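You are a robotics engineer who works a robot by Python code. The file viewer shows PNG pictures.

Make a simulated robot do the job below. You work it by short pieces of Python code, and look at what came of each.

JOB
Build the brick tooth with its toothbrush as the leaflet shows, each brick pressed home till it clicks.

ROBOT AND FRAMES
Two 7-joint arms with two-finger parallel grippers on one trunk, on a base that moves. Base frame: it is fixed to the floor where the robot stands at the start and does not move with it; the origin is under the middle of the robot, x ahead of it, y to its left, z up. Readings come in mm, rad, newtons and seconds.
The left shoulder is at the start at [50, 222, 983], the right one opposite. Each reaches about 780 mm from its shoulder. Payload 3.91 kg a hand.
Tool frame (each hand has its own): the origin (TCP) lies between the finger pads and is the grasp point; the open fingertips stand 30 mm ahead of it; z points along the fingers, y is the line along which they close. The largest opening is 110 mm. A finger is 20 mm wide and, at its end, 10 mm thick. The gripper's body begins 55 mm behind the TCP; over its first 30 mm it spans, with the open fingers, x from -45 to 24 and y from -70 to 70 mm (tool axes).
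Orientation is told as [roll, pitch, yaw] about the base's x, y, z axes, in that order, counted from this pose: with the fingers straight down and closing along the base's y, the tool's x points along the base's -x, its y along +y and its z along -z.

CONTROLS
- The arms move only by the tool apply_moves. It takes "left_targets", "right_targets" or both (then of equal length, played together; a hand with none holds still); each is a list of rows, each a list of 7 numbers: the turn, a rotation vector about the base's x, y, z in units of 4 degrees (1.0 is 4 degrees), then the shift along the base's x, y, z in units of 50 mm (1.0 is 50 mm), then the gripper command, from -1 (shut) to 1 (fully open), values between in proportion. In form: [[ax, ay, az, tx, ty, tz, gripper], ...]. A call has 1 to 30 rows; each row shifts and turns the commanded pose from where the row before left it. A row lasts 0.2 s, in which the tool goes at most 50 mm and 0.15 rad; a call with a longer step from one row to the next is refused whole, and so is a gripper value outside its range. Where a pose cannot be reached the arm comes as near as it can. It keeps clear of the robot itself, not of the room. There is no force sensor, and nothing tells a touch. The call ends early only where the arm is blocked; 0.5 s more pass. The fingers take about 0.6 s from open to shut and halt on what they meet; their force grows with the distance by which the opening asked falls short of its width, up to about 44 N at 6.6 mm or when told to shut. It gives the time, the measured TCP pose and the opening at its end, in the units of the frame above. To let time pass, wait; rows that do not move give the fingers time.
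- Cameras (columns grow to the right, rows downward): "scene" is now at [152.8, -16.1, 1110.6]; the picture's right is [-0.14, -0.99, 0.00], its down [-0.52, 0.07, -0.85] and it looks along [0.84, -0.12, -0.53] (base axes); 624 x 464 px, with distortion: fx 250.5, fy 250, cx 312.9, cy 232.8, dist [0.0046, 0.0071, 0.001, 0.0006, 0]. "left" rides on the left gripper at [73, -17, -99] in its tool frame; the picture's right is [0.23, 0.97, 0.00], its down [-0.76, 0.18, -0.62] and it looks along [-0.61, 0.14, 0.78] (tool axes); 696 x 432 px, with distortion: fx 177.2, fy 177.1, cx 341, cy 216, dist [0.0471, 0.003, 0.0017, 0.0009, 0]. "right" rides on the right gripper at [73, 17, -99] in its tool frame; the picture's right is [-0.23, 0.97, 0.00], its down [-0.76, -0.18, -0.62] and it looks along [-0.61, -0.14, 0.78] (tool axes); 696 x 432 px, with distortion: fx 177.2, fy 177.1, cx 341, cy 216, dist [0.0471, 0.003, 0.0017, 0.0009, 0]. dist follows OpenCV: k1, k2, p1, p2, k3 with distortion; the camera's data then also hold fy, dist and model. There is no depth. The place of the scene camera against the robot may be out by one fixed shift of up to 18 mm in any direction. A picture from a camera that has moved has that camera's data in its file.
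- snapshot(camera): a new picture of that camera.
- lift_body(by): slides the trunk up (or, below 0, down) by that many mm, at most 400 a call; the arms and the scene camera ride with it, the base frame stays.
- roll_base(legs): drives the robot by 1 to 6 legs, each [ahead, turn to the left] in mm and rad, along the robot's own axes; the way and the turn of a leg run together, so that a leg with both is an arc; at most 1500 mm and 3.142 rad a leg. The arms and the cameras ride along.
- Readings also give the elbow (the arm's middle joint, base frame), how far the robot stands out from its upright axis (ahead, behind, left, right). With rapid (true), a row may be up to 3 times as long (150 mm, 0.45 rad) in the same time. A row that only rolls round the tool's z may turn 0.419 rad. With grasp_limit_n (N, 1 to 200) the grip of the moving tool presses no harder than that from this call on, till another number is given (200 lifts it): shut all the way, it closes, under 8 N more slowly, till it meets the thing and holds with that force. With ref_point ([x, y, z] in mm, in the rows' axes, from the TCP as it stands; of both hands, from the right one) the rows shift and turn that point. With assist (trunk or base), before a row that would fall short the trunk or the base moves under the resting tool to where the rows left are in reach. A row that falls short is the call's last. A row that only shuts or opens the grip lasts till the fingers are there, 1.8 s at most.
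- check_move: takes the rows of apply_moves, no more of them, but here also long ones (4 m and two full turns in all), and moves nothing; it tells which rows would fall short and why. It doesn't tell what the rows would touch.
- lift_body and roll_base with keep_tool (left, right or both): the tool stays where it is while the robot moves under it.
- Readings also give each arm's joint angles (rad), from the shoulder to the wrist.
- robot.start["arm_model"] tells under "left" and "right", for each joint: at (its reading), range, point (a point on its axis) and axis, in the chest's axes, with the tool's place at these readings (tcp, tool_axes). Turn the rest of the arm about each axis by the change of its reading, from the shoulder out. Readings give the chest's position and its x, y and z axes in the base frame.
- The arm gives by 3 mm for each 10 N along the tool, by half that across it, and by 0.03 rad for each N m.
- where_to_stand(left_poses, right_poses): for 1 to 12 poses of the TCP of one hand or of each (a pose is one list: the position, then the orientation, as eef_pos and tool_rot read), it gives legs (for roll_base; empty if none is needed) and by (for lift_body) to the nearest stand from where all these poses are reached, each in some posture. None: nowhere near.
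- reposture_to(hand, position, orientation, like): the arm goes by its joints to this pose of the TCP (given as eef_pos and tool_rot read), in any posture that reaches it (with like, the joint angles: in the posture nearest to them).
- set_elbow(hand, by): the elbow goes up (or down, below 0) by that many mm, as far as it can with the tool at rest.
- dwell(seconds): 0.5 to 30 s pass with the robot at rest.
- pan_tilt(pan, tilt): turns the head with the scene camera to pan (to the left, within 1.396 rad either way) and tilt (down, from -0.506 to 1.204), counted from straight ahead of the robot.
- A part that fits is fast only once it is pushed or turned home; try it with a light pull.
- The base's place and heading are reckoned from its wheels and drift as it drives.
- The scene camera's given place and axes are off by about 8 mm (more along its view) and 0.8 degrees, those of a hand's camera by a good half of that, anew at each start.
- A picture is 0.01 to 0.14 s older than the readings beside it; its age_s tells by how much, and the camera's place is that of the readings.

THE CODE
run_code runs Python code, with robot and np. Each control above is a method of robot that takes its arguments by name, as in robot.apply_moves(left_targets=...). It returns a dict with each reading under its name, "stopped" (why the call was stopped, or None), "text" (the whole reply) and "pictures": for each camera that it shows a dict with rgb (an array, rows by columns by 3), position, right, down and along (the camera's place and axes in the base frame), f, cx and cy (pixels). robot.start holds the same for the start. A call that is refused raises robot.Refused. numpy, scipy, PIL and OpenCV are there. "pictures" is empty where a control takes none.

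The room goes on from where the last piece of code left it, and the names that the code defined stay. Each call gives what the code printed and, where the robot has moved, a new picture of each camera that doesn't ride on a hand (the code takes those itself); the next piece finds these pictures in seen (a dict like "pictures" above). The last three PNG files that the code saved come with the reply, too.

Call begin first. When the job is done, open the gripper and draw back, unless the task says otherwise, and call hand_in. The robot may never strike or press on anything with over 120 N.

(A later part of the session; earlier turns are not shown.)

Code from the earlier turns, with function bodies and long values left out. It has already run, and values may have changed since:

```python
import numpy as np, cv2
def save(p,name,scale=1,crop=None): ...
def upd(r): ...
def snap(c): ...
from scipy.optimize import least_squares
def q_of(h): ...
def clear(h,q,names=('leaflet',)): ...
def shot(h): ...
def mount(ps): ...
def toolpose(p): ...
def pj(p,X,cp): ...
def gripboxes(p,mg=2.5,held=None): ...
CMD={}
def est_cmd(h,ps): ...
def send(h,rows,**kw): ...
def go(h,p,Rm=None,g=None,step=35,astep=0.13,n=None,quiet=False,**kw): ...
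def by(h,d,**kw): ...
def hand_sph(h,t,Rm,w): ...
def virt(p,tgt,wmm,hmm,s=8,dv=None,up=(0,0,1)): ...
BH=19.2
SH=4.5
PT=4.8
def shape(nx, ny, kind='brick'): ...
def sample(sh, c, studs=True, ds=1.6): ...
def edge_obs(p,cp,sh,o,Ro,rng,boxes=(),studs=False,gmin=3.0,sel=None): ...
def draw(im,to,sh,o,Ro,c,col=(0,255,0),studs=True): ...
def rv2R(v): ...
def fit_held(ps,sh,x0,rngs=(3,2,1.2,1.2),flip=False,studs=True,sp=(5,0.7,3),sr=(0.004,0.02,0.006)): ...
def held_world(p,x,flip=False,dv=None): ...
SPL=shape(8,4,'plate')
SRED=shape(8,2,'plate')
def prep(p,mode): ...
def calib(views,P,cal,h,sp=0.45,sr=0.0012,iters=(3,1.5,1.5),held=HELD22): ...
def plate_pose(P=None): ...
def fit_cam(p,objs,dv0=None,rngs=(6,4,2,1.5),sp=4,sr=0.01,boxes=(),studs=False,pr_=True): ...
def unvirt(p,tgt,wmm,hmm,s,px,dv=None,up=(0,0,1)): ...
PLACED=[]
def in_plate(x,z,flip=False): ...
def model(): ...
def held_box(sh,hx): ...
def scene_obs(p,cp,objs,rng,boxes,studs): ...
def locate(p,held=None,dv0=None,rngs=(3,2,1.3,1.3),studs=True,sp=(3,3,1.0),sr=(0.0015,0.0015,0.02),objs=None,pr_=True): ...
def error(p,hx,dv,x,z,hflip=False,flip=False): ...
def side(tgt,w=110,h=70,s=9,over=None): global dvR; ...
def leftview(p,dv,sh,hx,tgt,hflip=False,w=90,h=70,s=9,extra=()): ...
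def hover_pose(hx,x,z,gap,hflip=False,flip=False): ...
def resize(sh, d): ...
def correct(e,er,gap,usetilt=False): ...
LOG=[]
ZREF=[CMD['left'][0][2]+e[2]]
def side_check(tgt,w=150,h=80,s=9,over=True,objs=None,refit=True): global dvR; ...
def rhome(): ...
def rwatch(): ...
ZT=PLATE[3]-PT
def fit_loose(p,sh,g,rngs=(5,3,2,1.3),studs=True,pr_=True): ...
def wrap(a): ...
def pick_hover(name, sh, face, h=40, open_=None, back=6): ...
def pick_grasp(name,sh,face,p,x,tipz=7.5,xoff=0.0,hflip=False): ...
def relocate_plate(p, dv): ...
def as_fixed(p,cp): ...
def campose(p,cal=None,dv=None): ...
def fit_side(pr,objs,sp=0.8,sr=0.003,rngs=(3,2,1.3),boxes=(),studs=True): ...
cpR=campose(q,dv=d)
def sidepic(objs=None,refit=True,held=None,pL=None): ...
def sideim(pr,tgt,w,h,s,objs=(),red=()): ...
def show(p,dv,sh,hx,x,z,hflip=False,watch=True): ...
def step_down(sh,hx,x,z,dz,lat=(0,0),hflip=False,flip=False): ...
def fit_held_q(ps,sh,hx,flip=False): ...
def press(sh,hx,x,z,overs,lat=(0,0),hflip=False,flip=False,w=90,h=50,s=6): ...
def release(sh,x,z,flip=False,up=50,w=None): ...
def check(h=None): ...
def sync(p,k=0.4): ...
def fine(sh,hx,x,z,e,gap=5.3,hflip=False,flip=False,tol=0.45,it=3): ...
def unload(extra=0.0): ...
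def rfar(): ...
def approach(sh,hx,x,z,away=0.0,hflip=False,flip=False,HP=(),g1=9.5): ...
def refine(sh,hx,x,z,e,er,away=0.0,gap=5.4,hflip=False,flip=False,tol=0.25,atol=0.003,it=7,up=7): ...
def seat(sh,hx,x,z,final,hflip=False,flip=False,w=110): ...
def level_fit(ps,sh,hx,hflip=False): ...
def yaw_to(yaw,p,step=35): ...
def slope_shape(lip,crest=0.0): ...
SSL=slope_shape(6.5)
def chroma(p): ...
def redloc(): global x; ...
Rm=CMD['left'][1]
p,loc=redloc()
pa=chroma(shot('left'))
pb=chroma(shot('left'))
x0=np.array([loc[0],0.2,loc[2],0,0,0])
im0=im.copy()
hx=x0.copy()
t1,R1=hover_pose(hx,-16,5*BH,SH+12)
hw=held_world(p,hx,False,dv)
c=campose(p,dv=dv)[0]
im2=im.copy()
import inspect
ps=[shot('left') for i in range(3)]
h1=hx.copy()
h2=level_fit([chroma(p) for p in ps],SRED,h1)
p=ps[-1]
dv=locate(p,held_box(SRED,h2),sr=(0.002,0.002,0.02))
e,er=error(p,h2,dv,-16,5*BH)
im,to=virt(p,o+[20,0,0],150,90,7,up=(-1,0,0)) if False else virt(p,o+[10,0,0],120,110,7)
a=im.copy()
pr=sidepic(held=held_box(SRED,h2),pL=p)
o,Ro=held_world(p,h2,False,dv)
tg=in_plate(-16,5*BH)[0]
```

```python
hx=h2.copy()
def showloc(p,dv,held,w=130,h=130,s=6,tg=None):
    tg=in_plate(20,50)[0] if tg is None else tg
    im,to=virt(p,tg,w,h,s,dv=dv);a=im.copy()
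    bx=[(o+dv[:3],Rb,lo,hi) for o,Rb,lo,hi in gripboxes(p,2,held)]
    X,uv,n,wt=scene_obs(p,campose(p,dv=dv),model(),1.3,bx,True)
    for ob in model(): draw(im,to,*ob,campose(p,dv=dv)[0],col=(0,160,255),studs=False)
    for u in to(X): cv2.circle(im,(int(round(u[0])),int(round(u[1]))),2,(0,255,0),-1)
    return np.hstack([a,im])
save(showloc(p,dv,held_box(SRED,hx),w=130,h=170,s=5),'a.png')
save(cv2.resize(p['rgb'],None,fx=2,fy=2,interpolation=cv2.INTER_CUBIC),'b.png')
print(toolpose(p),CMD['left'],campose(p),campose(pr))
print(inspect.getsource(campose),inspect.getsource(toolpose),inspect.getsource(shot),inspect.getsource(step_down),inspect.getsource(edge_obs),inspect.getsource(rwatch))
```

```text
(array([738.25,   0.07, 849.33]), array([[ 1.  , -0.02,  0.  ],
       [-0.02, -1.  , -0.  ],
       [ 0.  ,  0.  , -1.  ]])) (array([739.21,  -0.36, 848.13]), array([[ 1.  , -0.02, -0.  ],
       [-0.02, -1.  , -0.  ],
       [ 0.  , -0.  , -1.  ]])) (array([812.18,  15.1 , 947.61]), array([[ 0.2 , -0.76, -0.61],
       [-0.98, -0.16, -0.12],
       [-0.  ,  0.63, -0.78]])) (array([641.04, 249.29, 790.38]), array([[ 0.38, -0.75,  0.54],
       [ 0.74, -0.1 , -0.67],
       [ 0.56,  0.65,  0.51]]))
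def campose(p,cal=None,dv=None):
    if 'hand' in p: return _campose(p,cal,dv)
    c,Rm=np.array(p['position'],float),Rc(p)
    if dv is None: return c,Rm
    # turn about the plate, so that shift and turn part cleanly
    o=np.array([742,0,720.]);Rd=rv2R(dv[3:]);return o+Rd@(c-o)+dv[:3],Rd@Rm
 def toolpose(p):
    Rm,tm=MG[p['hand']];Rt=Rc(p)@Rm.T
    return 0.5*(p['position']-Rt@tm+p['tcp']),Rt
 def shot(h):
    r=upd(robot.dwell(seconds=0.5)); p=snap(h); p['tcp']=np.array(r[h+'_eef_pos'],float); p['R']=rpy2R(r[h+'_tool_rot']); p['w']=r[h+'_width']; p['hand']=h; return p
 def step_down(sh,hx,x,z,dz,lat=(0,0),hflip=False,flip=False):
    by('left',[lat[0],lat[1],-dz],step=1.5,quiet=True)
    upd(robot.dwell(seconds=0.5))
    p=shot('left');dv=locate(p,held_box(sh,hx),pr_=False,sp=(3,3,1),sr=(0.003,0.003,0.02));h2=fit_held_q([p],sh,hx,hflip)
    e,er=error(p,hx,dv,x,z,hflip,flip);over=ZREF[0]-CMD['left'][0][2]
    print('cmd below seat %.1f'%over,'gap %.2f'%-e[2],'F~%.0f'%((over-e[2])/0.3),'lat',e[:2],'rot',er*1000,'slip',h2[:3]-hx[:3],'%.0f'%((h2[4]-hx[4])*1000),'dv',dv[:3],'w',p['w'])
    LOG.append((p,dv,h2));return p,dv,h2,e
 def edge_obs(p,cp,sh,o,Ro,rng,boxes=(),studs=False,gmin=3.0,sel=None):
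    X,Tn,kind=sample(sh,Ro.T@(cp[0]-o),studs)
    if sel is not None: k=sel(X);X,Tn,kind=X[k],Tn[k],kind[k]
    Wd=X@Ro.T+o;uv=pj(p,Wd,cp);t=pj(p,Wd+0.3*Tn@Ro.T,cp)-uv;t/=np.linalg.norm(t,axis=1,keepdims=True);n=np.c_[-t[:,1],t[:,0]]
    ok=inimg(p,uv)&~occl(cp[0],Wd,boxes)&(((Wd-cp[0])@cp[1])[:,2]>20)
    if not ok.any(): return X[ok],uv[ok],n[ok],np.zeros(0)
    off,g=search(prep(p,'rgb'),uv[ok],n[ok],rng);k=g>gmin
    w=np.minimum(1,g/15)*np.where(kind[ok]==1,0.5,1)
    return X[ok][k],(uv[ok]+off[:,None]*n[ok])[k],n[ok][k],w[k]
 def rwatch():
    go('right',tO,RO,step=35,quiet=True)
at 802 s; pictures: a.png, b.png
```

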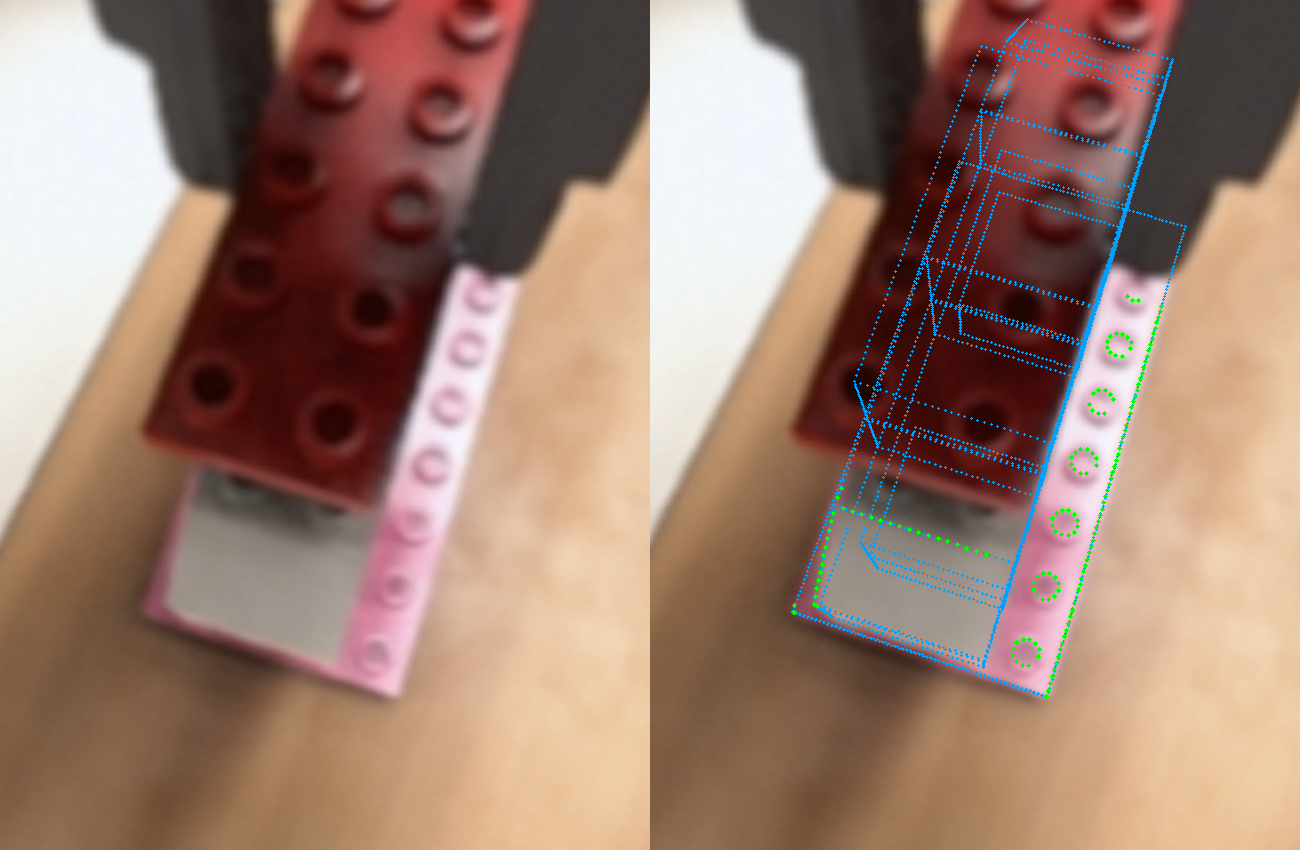

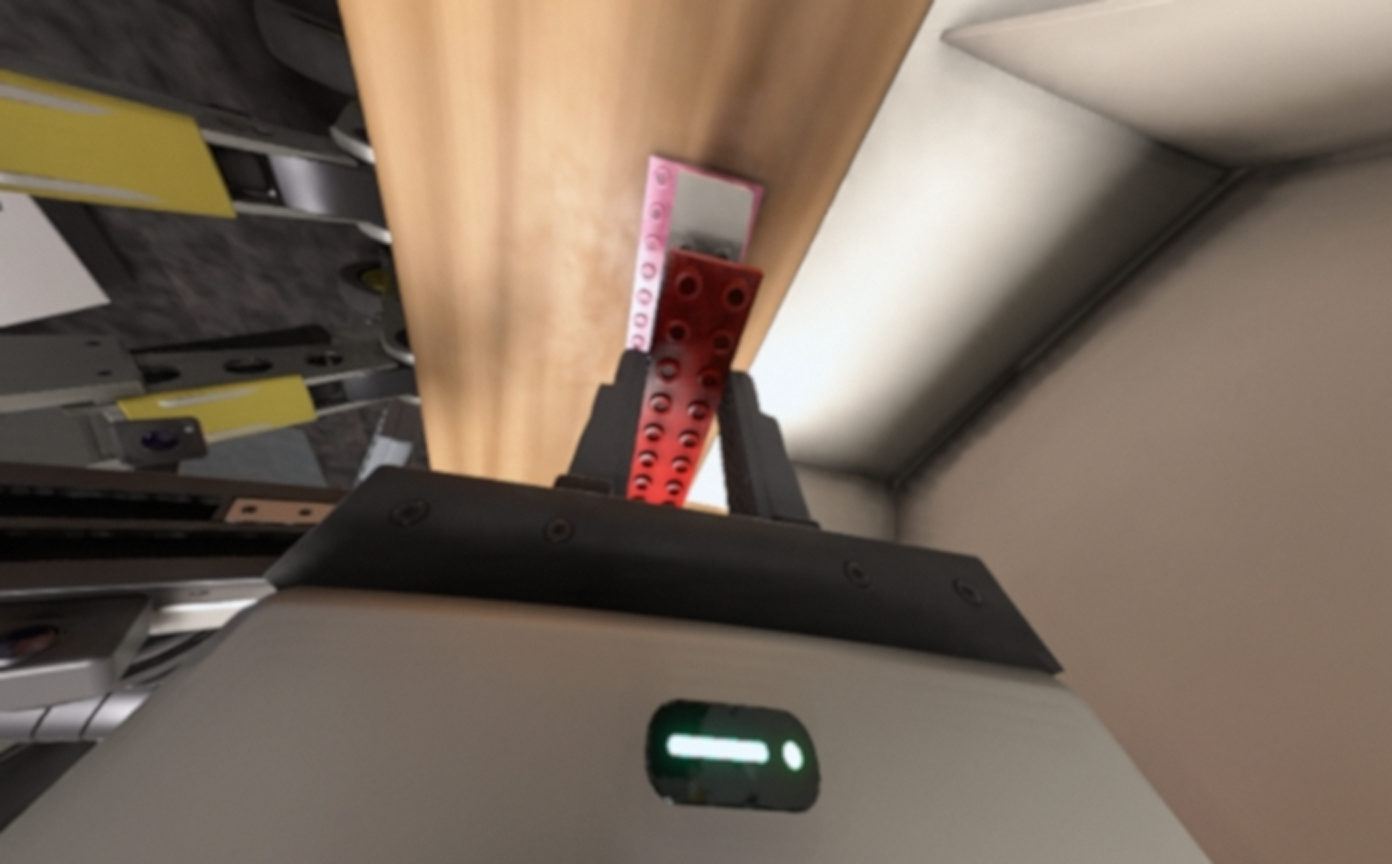

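```python
print([(s['kind'],x,z,f) for s,x,z,f in PLACED])
SLP=[(s,)+in_plate(x,z,f) for s,x,z,f in PLACED if s is SSL and x>0][0]
def obs2(p,dv,held,rng):
    cp=campose(p,dv=dv);bx=[(o+dv[:3],Rb,lo,hi) for o,Rb,lo,hi in gripboxes(p,2,held)]
    o,Ro=plate_pose();tooth=(o,Ro,(-65,-17.5,PT+38),(65,17.5,PT+78))
    root=(o,Ro,(-49,-17.5,PT),(49,17.5,PT+40))
    X1,uv1,n1,w1=edge_obs(p,cp,SPL,o,Ro,rng,bx+[tooth,root],True,sel=lambda X:X[:,2]>0.5);X1=X1@Ro.T+o
    X2,uv2,n2,w2=edge_obs(p,cp,SLP[0],SLP[1],SLP[2],rng,bx,False,sel=lambda X:X[:,2]>1.5);X2=X2@SLP[2].T+SLP[1]
    return np.r_[X1,X2],np.r_[uv1,uv2],np.r_[n1,n2],np.r_[w1,w2],len(X1)
def locate2(p,held,sr=(0.003,0.002,0.02),sp=(3,3,0.8),pr_=True):
    dv=np.zeros(6)
    for rng in (3,2,1.3,1.3):
        X,uv,n,w,k=obs2(p,dv,held,rng)
        def f(d):
            r=((pj(p,X,campose(p,dv=d))-uv)*n).sum(1)*w/0.4
            r=np.sign(r)*np.sqrt(2*(np.sqrt(1+r*r)-1))
            return np.r_[r,d[:3]/sp,d[3:]/sr]
        s=least_squares(f,dv,x_scale='jac');dv=s.x
    sd=np.sqrt(np.diag(np.linalg.inv(s.jac.T@s.jac)))
    if pr_: print('loc2',dv[:3],dv[3:]*1000,'sd',sd[:3],k,len(X)-k)
    return dv
for q in ps:
  for qq,nm in((q,'lum'),(chroma(q),'chr')):
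    d=locate2(qq,held_box(SRED,hx));print(nm,error(q,hx,d,-16,5*BH))
im,to=virt(p,in_plate(50,65)[0],70,70,11,dv=d);a=im.copy()
draw(im,to,*SLP,campose(p,dv=d)[0],studs=False);draw(im,to,SRED,*held_world(p,hx,False,d),campose(p,dv=d)[0],col=(255,255,0))
save(np.hstack([a,im]),'a.png')
```

```text
[('brick', -32, 0, False), ('brick', 32, 0, False), ('arch', 0, 19.2, False), ('brick', -32, 38.4, False), ('brick', 32, 38.4, False), ('brick', 16, 57.599999999999994, False), ('brick', -16, 57.599999999999994, False), ('slope', 48, 57.599999999999994, False), ('slope', -48, 57.599999999999994, True), ('brick', 0, 76.8, False)]
loc2 [ 1.32 -1.18 -0.72] [-5.16 -1.47  0.38] sd [0.15 0.3  0.49] 139 30
lum (array([  0.25,   0.99, -16.18]), array([ 0.01,  0.  , -0.  ]))
loc2 [ 1.34 -1.62 -1.09] [-4.4  -0.34  1.81] sd [0.18 0.22 0.44] 131 47
chr (array([  0.26,   1.43, -15.83]), array([ 0.01,  0.  , -0.  ]))
loc2 [ 1.36 -1.04 -0.83] [-5.97 -1.04  0.78] sd [0.15 0.3  0.49] 138 31
lum (array([  0.27,   0.88, -16.08]), array([ 0.01,  0.  , -0.  ]))
loc2 [ 1.45 -1.8  -1.19] [-3.02 -0.8   2.45] sd [0.2  0.29 0.51] 135 30
chr (array([  0.19,   1.56, -15.72]), array([ 0.01,  0.  , -0.  ]))
loc2 [ 1.25 -0.95 -0.75] [-6.45 -1.95  0.43] sd [0.15 0.3  0.5 ] 138 31
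lum (array([  0.35,   0.78, -16.15]), array([ 0.01,  0.  , -0.  ]))
loc2 [ 1.47 -1.72 -1.15] [-3.76 -0.23  2.09] sd [0.19 0.22 0.45] 132 44
chr (array([  0.19,   1.5 , -15.77]), array([ 0.01,  0.  , -0.  ]))
at 802 s; pictures: a.png
```

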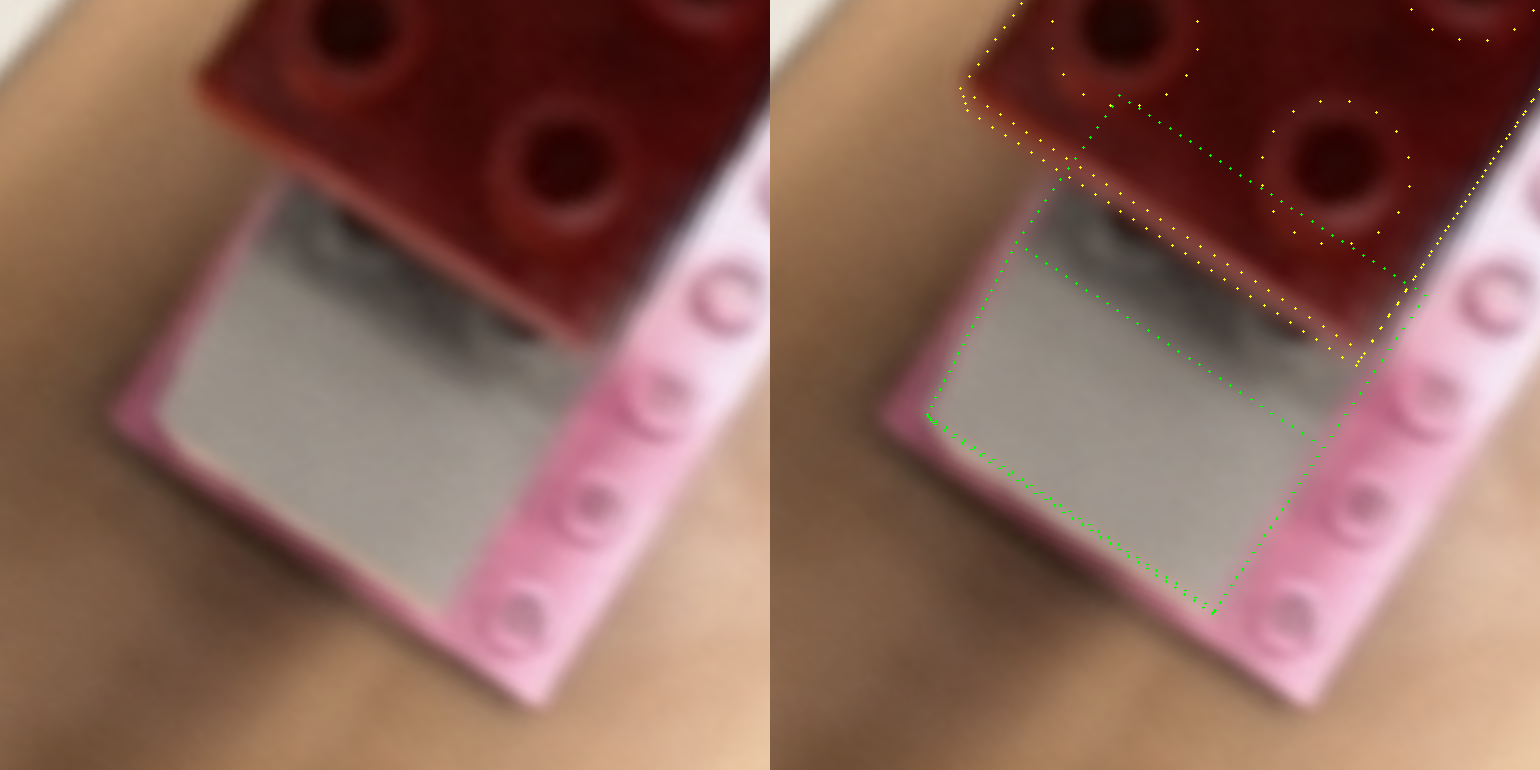

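```python
locate_old=locate
def locate(p,held=None,pr_=True,**k):
    if held is None: return locate_old(p,None,pr_=pr_,**k)
    a=locate2(p,held,pr_=False);b=locate2(chroma(p),held,pr_=False)
    if pr_: print('loc',a[:3],b[:3],a[3:]*1000,b[3:]*1000)
    return (a+b)/2
dv=locate(p,held_box(SRED,hx));e,er=error(p,hx,dv,-16,5*BH);print(e,er*1000)
ZREF[0]=CMD['left'][0][2]+e[2];print(ZREF)
e,er,p,dv=refine(SRED,hx,-16,5*BH,e,er,gap=6.0,tol=0.25,atol=0.005,it=4,up=6)
pr=sidepic(held=held_box(SRED,hx),pL=p)
o,Ro=held_world(p,hx,False,dv);tg=in_plate(-16,5*BH)[0]
save(np.vstack([sideim(pr,tg,170,50,8),sideim(pr,tg,170,50,8,objs=model()[-4:]+[(SRED,o,Ro)])]),'b.png')
im,to=virt(p,in_plate(50,65)[0],70,70,11,dv=dv);a=im.copy()
draw(im,to,*SLP,campose(p,dv=dv)[0],studs=False);draw(im,to,SRED,o,Ro,campose(p,dv=dv)[0],col=(255,255,0))
save(np.hstack([a,im]),'a.png');print(CMD['left'][0],ZREF)
```

```text
loc [ 1.25 -0.95 -0.75] [ 1.47 -1.72 -1.15] [-6.45 -1.95  0.43] [-3.76 -0.23  2.09]
[  0.27   1.14 -15.96] [ 8.68  3.93 -3.09]
[np.float64(832.1729476703633)]
refine [ 1.09  0.04 -5.03] [ 3.94  2.61 -3.52] dv [ 0.51 -0.95 -1.36]
refine [-0.38  0.24 -5.85] [ 4.01  3.81 -4.63] dv [ 0.6  -0.21 -0.96]
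refine [ 0.02  0.11 -5.24] [3.26 0.4  1.45] dv [ 0.78 -0.13 -0.87]
side dv [-0.8  -0.85 -1.13] [ 0.3  -0.27  0.27] n 565 rms 0.3
[739.79   0.94 838.73] [np.float64(833.1103211777147)]
at 813 s; pictures: scene, b.png, a.png
```

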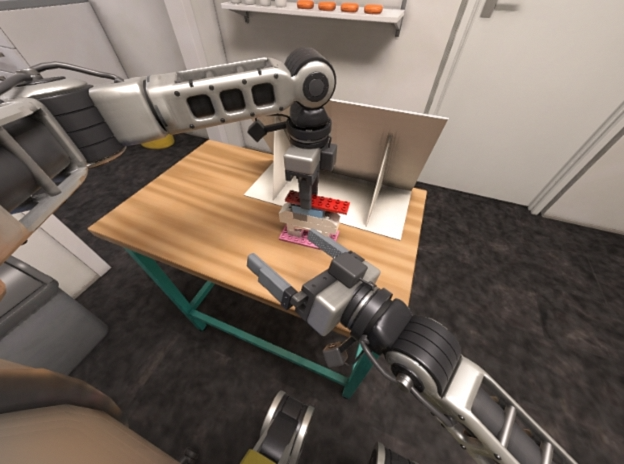

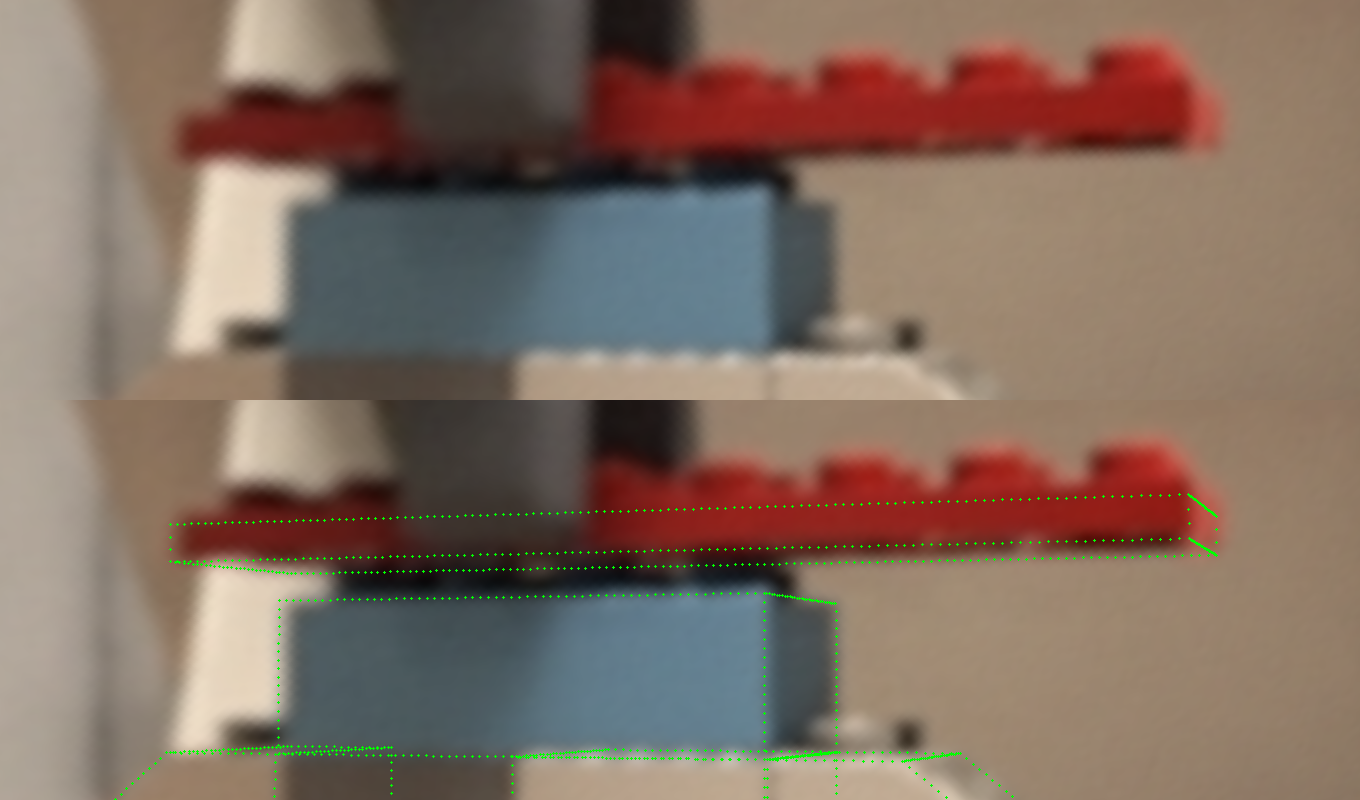

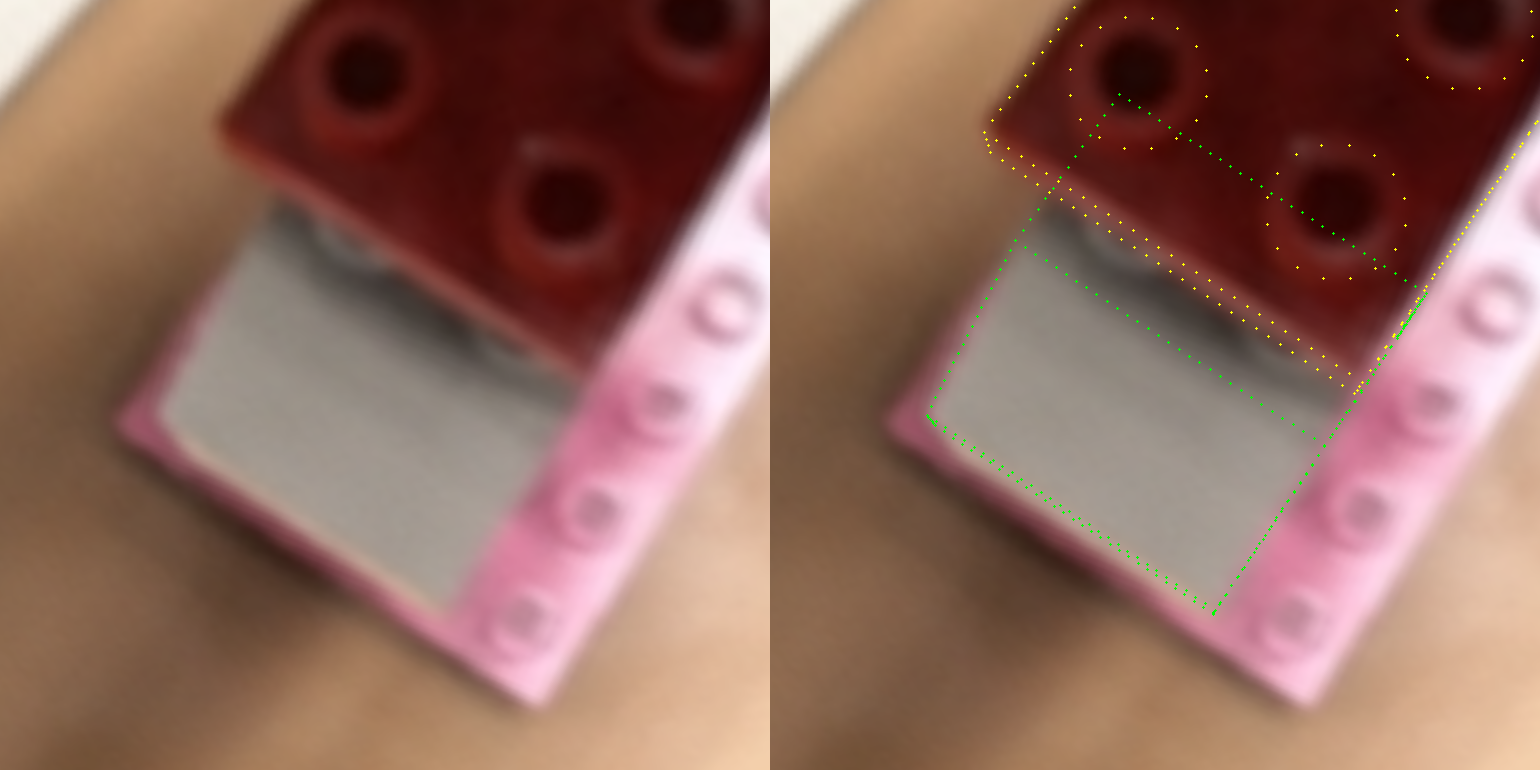

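```python
ZREF[0]=832.6
_fhq=fit_held_q
def fit_held_q(ps,sh,hx,hflip=False): return _fhq([chroma(q) for q in ps] if sh is SRED else ps,sh,hx,hflip)
out=press(SRED,hx,-16,5*BH,[-4.5,-3,-1.5,0.5],w=150,h=44,s=5)
```

```text
side dv [-0.8  -0.82 -1.13] [ 0.48 -0.28  0.21] n 566 rms 0.29
cmd below seat -4.5 gap 4.43 F~-0 lat [0.09 0.14] rot [3.31 2.2  1.96] slip [-0.5   0.12  0.54] -35 dv [ 0.11 -1.05 -1.26] w 30.3
cmd below seat -3.0 gap 3.56 F~2 lat [-0.33 -0.02] rot [ 5.72  2.59 -7.65] slip [-0.48  0.09  0.3 ] -52 dv [ 1.21 -0.67 -1.05] w 30.3
cmd below seat -1.5 gap 3.42 F~6 lat [-0.27  0.08] rot [ 5.57  2.34 -8.55] slip [-0.5   0.05  0.29] -49 dv [ 1.16 -0.8  -1.01] w 30.3
cmd below seat 0.5 gap 3.43 F~13 lat [-0.27  0.12] rot [ 6.66  2.58 -9.03] slip [-0.47  0.12  0.59] -33 dv [ 1.16 -0.79 -0.86] w 30.3
at 820 s; pictures: scene, a.png
```

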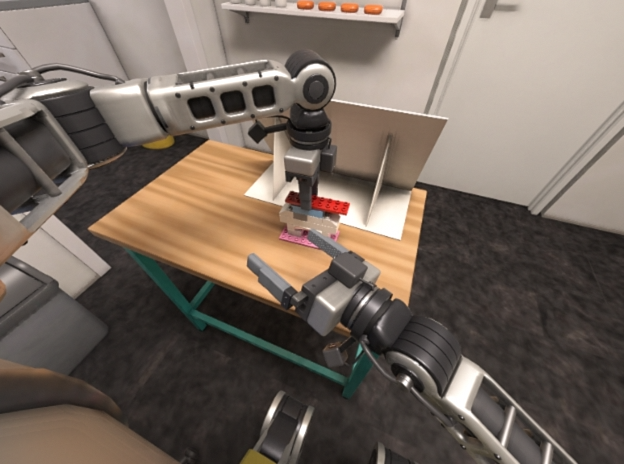

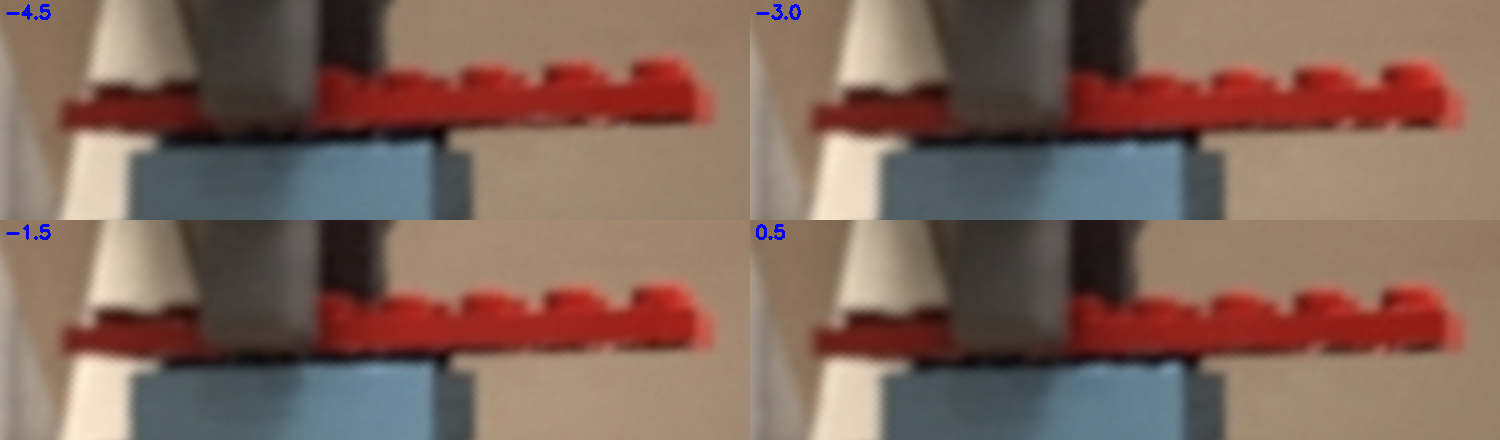

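```python
pr=sidepic(held=held_box(SRED,hx),pL=shot('left'))
def prof(pr,xs,z0=5*BH,y=15.8,zr=(-8,14)):
    o,Ro=in_plate(0,z0);zs=np.arange(zr[0],zr[1],0.1);out=[]
    for x in np.arange(xs[0],xs[1],0.5):
        X=np.c_[0*zs+x,0*zs+y,zs]@Ro.T+o;uv=pj(pr,X,campose(pr)).astype(np.float32)
        out.append(cv2.remap(pr['rgb'].astype(np.float32),uv[None,:,0],uv[None,:,1],cv2.INTER_CUBIC)[0])
    return zs,np.mean(out,0)
def redlevel(pr,xs):
    zs,c=prof(pr,xs);r=c[:,0]-c[:,1];m=r.max();k=np.where(r>0.5*m)[0]
    b=c[:,2]-c[:,0];kb=np.where(b>0.5*b[:20].mean())[0]
    G=c[:,1];gb=G[10:40].mean();gm=G[70:140].min();kg=np.where(G[40:]<(gb+gm)/2)[0][0]+40
    return round(zs[k[0]],2),round(zs[k[-1]],2),round(zs[kg],2)
for xs in [(-30,-16),(17,30),(-60,-40),(-78,-62),(34,46)]: print(xs,redlevel(pr,xs))
tg=in_plate(-16,5*BH)[0]
save(np.vstack([sideim(pr,tg,150,34,10),sideim(pr,tg,150,34,10,objs=model()[-1:],red=[(SRED,)+in_plate(-16,5*BH+4.5)])]),'b.png')
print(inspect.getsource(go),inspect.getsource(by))
```

```text
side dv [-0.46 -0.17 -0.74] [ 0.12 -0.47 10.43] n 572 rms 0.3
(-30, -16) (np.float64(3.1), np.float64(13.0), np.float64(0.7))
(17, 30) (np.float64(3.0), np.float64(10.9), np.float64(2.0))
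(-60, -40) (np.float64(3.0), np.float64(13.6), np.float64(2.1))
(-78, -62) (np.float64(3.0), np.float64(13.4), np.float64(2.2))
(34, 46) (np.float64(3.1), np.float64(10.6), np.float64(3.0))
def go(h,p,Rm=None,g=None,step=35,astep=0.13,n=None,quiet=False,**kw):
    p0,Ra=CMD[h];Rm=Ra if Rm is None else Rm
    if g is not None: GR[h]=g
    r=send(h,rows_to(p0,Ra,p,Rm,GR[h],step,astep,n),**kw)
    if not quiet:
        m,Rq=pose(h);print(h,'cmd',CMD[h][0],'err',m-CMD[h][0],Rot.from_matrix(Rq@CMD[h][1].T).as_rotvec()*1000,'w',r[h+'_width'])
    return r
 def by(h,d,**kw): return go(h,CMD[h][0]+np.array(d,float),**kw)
at 821 s; pictures: scene, b.png
```

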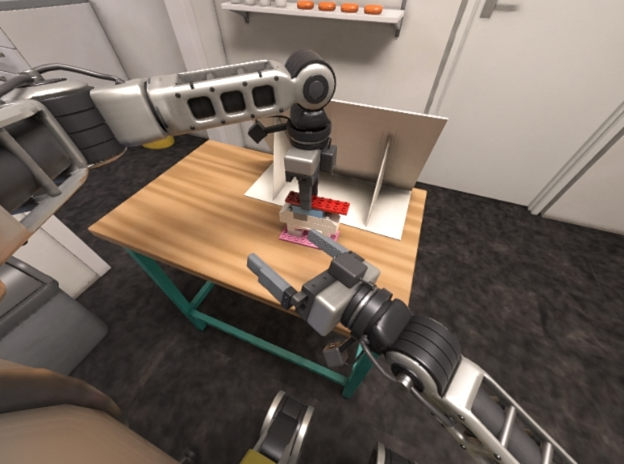

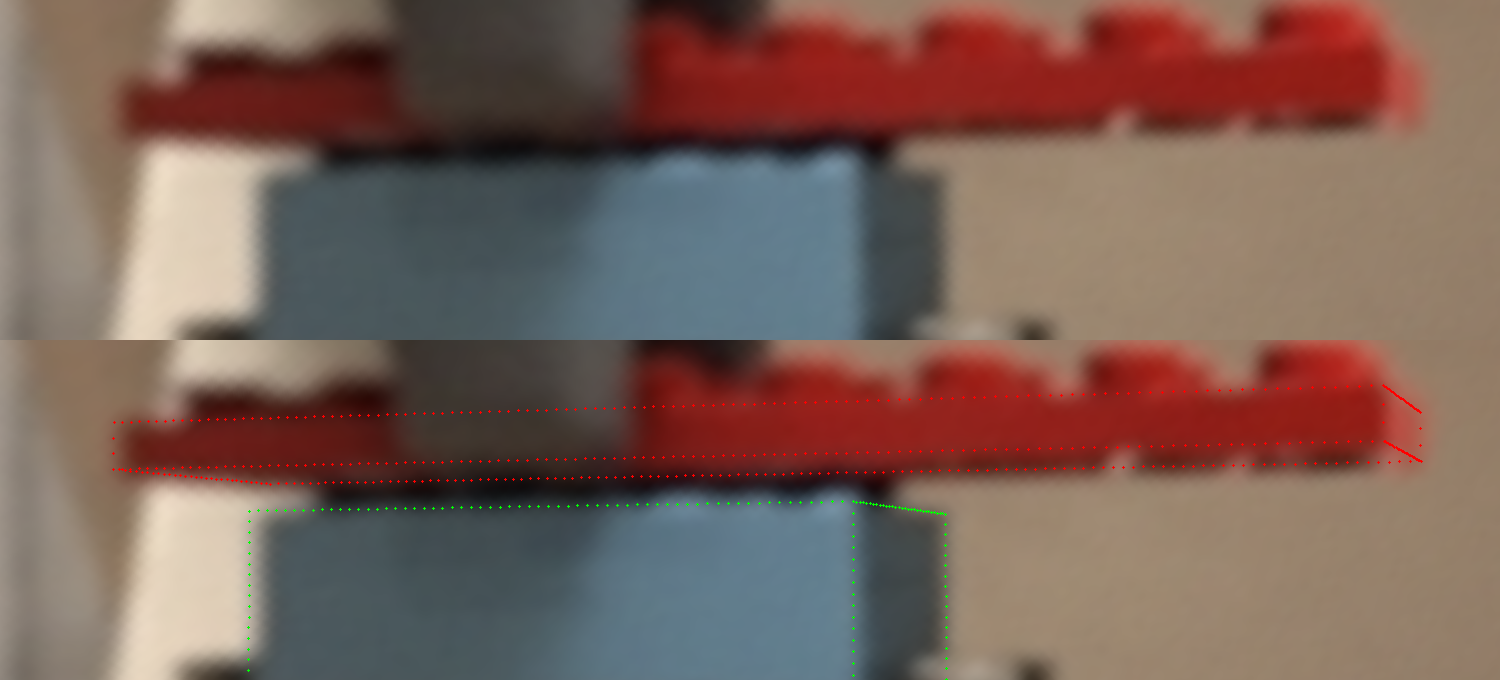

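```python
for i,(q,d,h) in enumerate(LOG):
    if i<len(LOG)-45: continue
    o,Ro=held_world(q,h,False,d);zz=o[2]-705.3
    print(i,'lvl',int(round((zz-2)/BH)),'gap %.2f'%(zz-BH*round((zz-2)/BH)),'xy',o[:2],'hz %.2f'%h[2],'dv',d[:3],d[3:]*1000,'tz %.2f'%toolpose(q)[0][2])
```

```text
43 lvl 3 gap 3.14 xy [756.41  -0.53] hz 35.65 dv [ 0.45 -0.47 -0.23] [-2.35  3.27  0.93] tz 801.92
44 lvl 3 gap 3.50 xy [756.58  -0.44] hz 35.53 dv [ 0.52 -0.41  0.2 ] [-1.86  4.03  1.91] tz 801.72
45 lvl 3 gap 3.12 xy [756.53  -0.56] hz 35.50 dv [ 0.48 -0.38 -0.01] [-1.36  3.91  2.73] tz 801.53
46 lvl 3 gap 0.72 xy [756.56  -0.49] hz 35.47 dv [0.16 0.32 0.54] [-4.09  4.18  1.55] tz 798.54
47 lvl 3 gap 0.56 xy [756.57  -0.51] hz 35.56 dv [0.17 0.37 0.54] [-3.99  3.86  1.79] tz 798.48
48 lvl 3 gap 0.62 xy [756.56  -0.51] hz 35.53 dv [0.23 0.43 0.56] [-3.79  3.92  1.66] tz 798.49
49 lvl 3 gap 3.74 xy [725.1    0.27] hz 35.98 dv [ 0.73  0.3  -0.47] [-1.65 -0.39 -2.63] tz 803.09
50 lvl 3 gap 3.37 xy [725.24   0.23] hz 35.89 dv [ 0.72  0.27 -0.48] [-1.6  -0.37 -2.38] tz 802.64
51 lvl 3 gap 3.35 xy [725.28   0.24] hz 35.76 dv [ 0.09  0.75 -1.2 ] [-1.46 -0.73 -2.6 ] tz 803.19
52 lvl 3 gap 2.89 xy [725.13   0.23] hz 35.79 dv [-0.2   0.74 -1.39] [-0.72 -0.94 -0.61] tz 802.96
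53 lvl 3 gap 1.00 xy [726.25   0.22] hz 35.02 dv [ 0.63  0.21 -0.89] [-2.19 -0.02 -2.13] tz 799.80
54 lvl 3 gap 1.26 xy [726.17   0.24] hz 34.91 dv [ 0.66  0.25 -0.67] [-1.64  0.04 -3.16] tz 799.73
55 lvl 3 gap 1.55 xy [726.39   0.25] hz 34.63 dv [ 0.69  0.35 -0.67] [-1.78  0.37 -2.41] tz 799.74
56 lvl 3 gap 7.22 xy [791.3   -0.35] hz 31.95 dv [ 1.27  0.73 -0.1 ] [-2.03 -0.21 -9.21] tz 802.16
57 lvl 3 gap 6.97 xy [791.33  -0.46] hz 31.92 dv [ 1.28  0.68 -0.36] [ -1.13   0.83 -10.56] tz 802.15
58 lvl 3 gap 7.13 xy [791.3   -0.57] hz 31.71 dv [ 1.02  0.26 -0.08] [ -1.66   0.52 -12.98] tz 801.84
59 lvl 3 gap 6.99 xy [791.04  -0.6 ] hz 31.69 dv [1.5  0.05 0.05] [ -0.94   0.45 -19.75] tz 801.53
60 lvl 3 gap 7.61 xy [791.49  -0.24] hz 30.86 dv [1.53 0.07 0.14] [ -0.95   0.45 -19.88] tz 801.24
61 lvl 3 gap 5.96 xy [790.67  -0.65] hz 32.19 dv [ 0.86 -0.38 -0.31] [ -2.85   0.16 -17.86] tz 801.35
62 lvl 3 gap 6.20 xy [790.68  -0.69] hz 32.00 dv [ 0.9  -0.38  0.05] [ -2.89   0.23 -22.01] tz 801.04
63 lvl 3 gap 5.17 xy [790.71  -0.29] hz 30.96 dv [ 1.31  0.19 -0.15] [ -3.    -0.79 -15.79] tz 799.17
64 lvl 3 gap -0.22 xy [788.17  -1.33] hz 35.60 dv [1.52 0.39 0.69] [ -2.29  -2.47 -16.85] tz 797.58
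65 lvl 3 gap -0.48 xy [788.07  -1.37] hz 35.65 dv [1.56 0.37 0.52] [ -1.38  -1.45 -18.27] tz 797.55
66 lvl 3 gap 4.98 xy [690.73   0.54] hz 34.44 dv [-0.92  0.44  0.16] [-4.62 -1.4   0.88] tz 802.17
67 lvl 3 gap 4.96 xy [690.91   0.55] hz 34.21 dv [-0.42  0.33 -0.13] [-5.11 -0.68  1.99] tz 802.20
68 lvl 3 gap 4.47 xy [690.78   0.52] hz 34.33 dv [-0.25  1.28 -0.61] [-5.41 -0.93  1.04] tz 802.30
69 lvl 3 gap 3.85 xy [690.64   0.54] hz 34.42 dv [-0.31  1.28 -0.76] [-5.25 -1.73  1.71] tz 801.92
70 lvl 3 gap 2.06 xy [690.97   0.48] hz 33.94 dv [-0.31  0.05 -0.85] [-5.17 -0.14  0.73] tz 799.75
71 lvl 3 gap 2.21 xy [690.91   0.53] hz 34.36 dv [-0.63  0.58 -0.23] [-7.87  2.74  3.24] tz 799.69
72 lvl 3 gap 1.84 xy [690.82   0.45] hz 34.29 dv [-0.79  0.48 -0.64] [-6.95  0.71  3.98] tz 799.68
73 lvl 3 gap 1.76 xy [690.85   0.47] hz 34.24 dv [-0.79  0.55 -0.77] [-5.86  0.85  3.14] tz 799.67
74 lvl 4 gap 3.83 xy [738.34  -0.49] hz 36.41 dv [-0.07  0.4   0.26] [-2.63 -0.93  8.42] tz 822.07
75 lvl 4 gap 3.23 xy [738.29  -0.59] hz 36.40 dv [-0.19  0.21  0.03] [-2.05 -1.75  9.93] tz 821.70
76 lvl 4 gap 3.72 xy [738.35  -0.42] hz 36.25 dv [ 0.17  0.03 -1.08] [-3.04 -0.52  9.35] tz 823.14
77 lvl 4 gap 3.65 xy [738.36  -0.42] hz 36.18 dv [ 0.59  0.31 -0.72] [-2.64 -0.81  7.94] tz 822.64
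78 lvl 4 gap 3.65 xy [738.46  -0.36] hz 36.07 dv [ 0.74  0.42 -0.64] [-3.21 -0.71  7.78] tz 822.45
79 lvl 4 gap 3.42 xy [738.43  -0.36] hz 35.98 dv [ 0.67  0.48 -0.76] [-2.91 -1.16  7.28] tz 822.26
80 lvl 4 gap 0.53 xy [738.56  -0.49] hz 36.23 dv [ 1.02  0.34 -0.58] [-4.53 -0.45  8.58] tz 819.44
81 lvl 4 gap 0.24 xy [738.52  -0.57] hz 36.31 dv [ 1.03  0.34 -0.68] [-4.04 -1.68  9.84] tz 819.33
82 lvl 4 gap 0.25 xy [738.51  -0.6 ] hz 36.35 dv [ 1.05  0.35 -0.61] [-5.4  -1.98 11.14] tz 819.30
83 lvl 4 gap 0.10 xy [738.38  -0.67] hz 36.34 dv [ 1.03  0.28 -0.72] [-4.56 -0.06 10.72] tz 819.26
84 lvl 5 gap 3.89 xy [723.45  -0.54] hz 31.60 dv [ 0.11 -1.05 -1.26] [-4.56 -0.64  2.5 ] tz 838.09
85 lvl 5 gap 3.26 xy [723.9   -0.35] hz 31.36 dv [ 1.21 -0.67 -1.05] [-4.18 -1.25  9.51] tz 837.02
86 lvl 5 gap 3.13 xy [723.82  -0.42] hz 31.35 dv [ 1.16 -0.8  -1.01] [-3.61 -1.09 10.44] tz 836.83
87 lvl 5 gap 2.83 xy [723.84  -0.52] hz 31.66 dv [ 1.16 -0.79 -0.86] [-3.75 -1.44 10.8 ] tz 836.69
at 821 s; pictures: none, as the robot has not moved
```

```python
def st(tag=''):
    p=shot('left');dv=locate(p,held_box(SRED,hx),pr_=False);e,er=error(p,hx,dv,-16,5*BH)
    pr=as_fixed(shot('right'),cpR);d=fit_side(pr,model(),boxes=gripboxes(p,2,held_box(SRED,hx)))
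    print(tag,'cmd',CMD['left'][0],'e',e,er*1000,'dv',dv[:3]);return p,pr
go('left',[*CMD['left'][0][:2],ZREF[0]+2.6],step=1.5,quiet=True);st('eased')
by('left',[1.8,0,0],n=2,quiet=True);st('x+')
by('left',[-1.8,0,0],n=2,quiet=True);st('back')
by('left',[0,1.8,0],n=2,quiet=True);st('y+')
by('left',[0,-1.8,0],n=2,quiet=True);p,pr=st('back')
pr=sidepic(held=held_box(SRED,hx),pL=p);tg=in_plate(-16,5*BH)[0]
save(np.vstack([sideim(pr,tg,150,34,10),sideim(pr,tg,150,34,10,objs=model()[-1:],red=[(SRED,)+in_plate(-16,5*BH+3.3)])]),'b.png')
```

```text
side dv [-0.41 -0.44 -0.93] [ 0.79 -0.45  9.75] n 564 rms 0.3
eased cmd [739.79   0.94 835.2 ] e [-0.29  0.12 -3.32] [ 5.53  2.28 -8.68] dv [ 1.17 -0.82 -0.96]
side dv [-2.24 -0.54 -0.97] [ 1.64 -0.04 10.01] n 572 rms 0.33
x+ cmd [741.59   0.94 835.2 ] e [-0.39  0.14 -3.2 ] [ 4.61  1.19 -8.66] dv [-0.24 -0.18 -1.31]
side dv [-0.64 -0.76 -0.99] [ 0.57 -0.64  9.88] n 570 rms 0.3
back cmd [739.79   0.94 835.2 ] e [-0.09  0.2  -2.73] [ 3.09  3.79 -7.66] dv [ 0.13  0.02 -0.53]
side dv [-0.5  -1.72 -1.05] [ 1.34 -0.66 10.15] n 570 rms 0.29
y+ cmd [739.79   2.74 835.2 ] e [-0.3   0.12 -3.26] [ 4.4   1.81 -8.99] dv [ 1.14 -2.15 -0.75]
side dv [-0.12 -1.18 -0.98] [ 0.29  0.02 10.49] n 569 rms 0.33
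back cmd [739.79   0.94 835.2 ] e [-0.11  0.37 -2.74] [ 1.8   2.58 -9.13] dv [ 1.36 -0.81 -1.05]
side dv [-0.17 -1.04 -0.97] [ 0.24 -0.42 10.51] n 566 rms 0.31
at 830 s; pictures: scene, b.png
```

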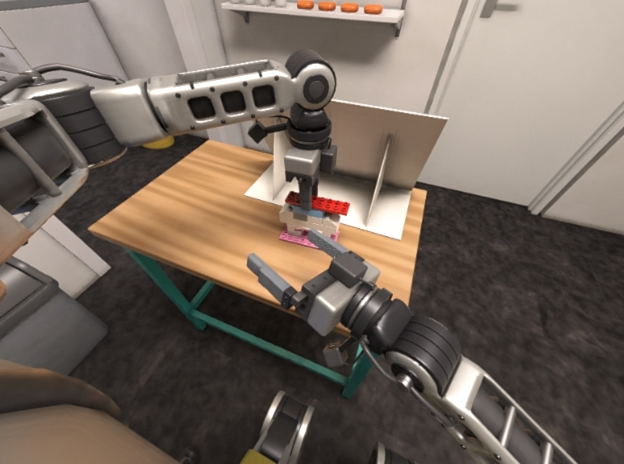

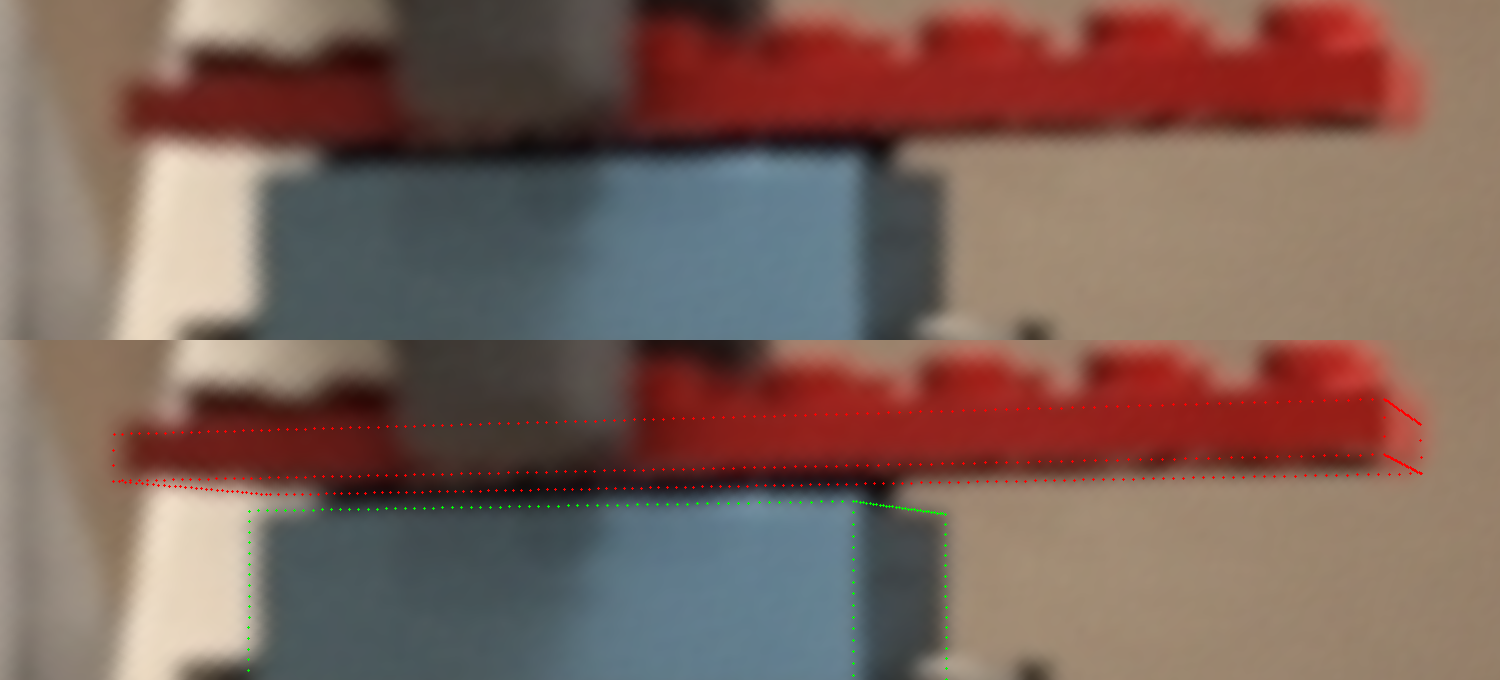

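```python
out=press(SRED,hx,-16,5*BH,[2,5,7.5,9.5],w=150,h=44,s=5)
```

```text
side dv [-0.17 -1.07 -0.99] [ 0.17 -0.31 10.28] n 566 rms 0.3
cmd below seat 2.0 gap 2.65 F~15 lat [-0.19  0.42] rot [ 2.16  1.38 -9.67] slip [-0.58  0.14  0.7 ] -38 dv [ 1.48 -0.67 -0.96] w 30.3
cmd below seat 5.0 gap 2.60 F~25 lat [-0.14  0.3 ] rot [ 7.23  2.6  -9.42] slip [-0.46  0.07  0.47] -37 dv [ 1.54 -0.31 -0.83] w 30.3
cmd below seat 7.5 gap 0.06 F~25 lat [-0.25  0.35] rot [  6.73   0.59 -10.34] slip [-0.44  0.01  0.19] -52 dv [ 1.68 -0.13 -1.41] w 30.3
cmd below seat 9.5 gap 0.02 F~32 lat [-0.18  0.41] rot [  7.12   2.43 -11.32] slip [-0.46  0.07  0.43] -39 dv [ 1.64 -0.08 -1.32] w 30.3
at 838 s; pictures: scene, a.png
```

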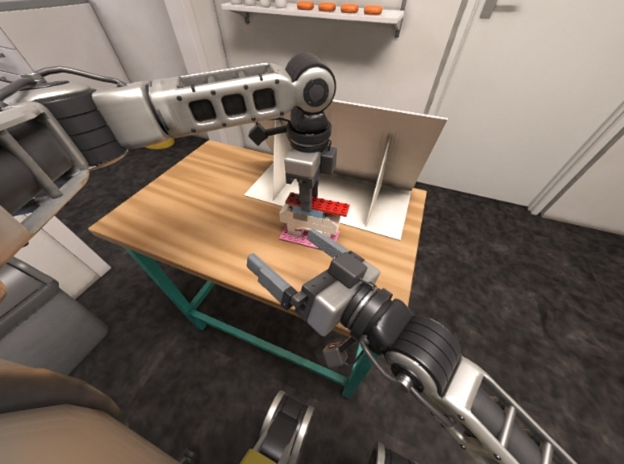

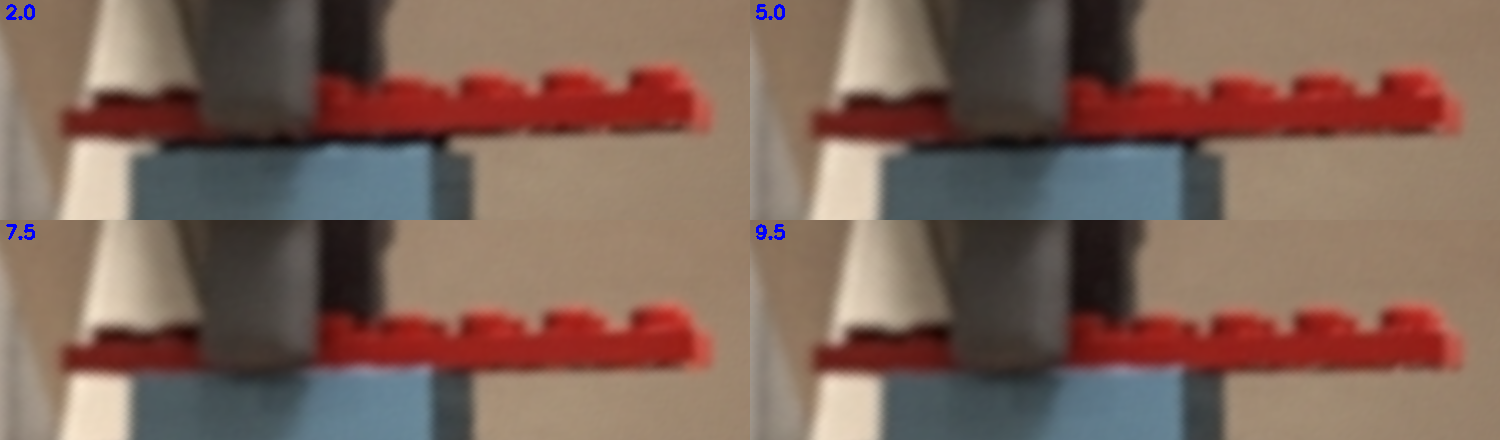

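```python
out=press(SRED,hx,-16,5*BH,[12.5],w=150,h=44,s=5)
unload(0.0)
p=shot('left');pr=sidepic(held=held_box(SRED,hx),pL=p);cp=campose(pr);tg=in_plate(-8,50)[0]
a=sideim(pr,tg,170,135,4)
by('left',[0,0,4.5],step=1.0,quiet=True);upd(robot.dwell(seconds=0.5))
p2=shot('left');d2=locate(p2,held_box(SRED,hx));print(error(p2,hx,d2,-16,5*BH))
b=sideim(as_fixed(snap('right'),cp),tg,170,135,4)
by('left',[0,0,-4.5],step=0.8,quiet=True);upd(robot.dwell(seconds=0.5))
im=np.hstack([a,b])
for yy in (78,468): cv2.line(im,(0,yy),(im.shape[1],yy),(0,255,0),1)
save(im,'a.png')
```

```text
side dv [-0.25  0.26 -0.21] [-0.93  0.44  8.34] n 505 rms 0.31
cmd below seat 12.5 gap -0.07 F~41 lat [-0.22  0.39] rot [  7.11   2.03 -10.6 ] slip [-0.37  0.07  0.48] -24 dv [ 1.74 -0.07 -1.42] w 30.3
side dv [-0.24  0.06 -1.06] [-1.73  0.99  9.63] n 499 rms 0.33
loc [ 0.7 -1.1 -2. ] [-0.59 -1.35 -3.08] [-10.13   0.51  13.22] [-10.44   0.21  12.56]
(array([ 1.93,  0.39, -1.79]), array([ 0.01,  0.  , -0.01]))
at 847 s; pictures: scene, a.png
```

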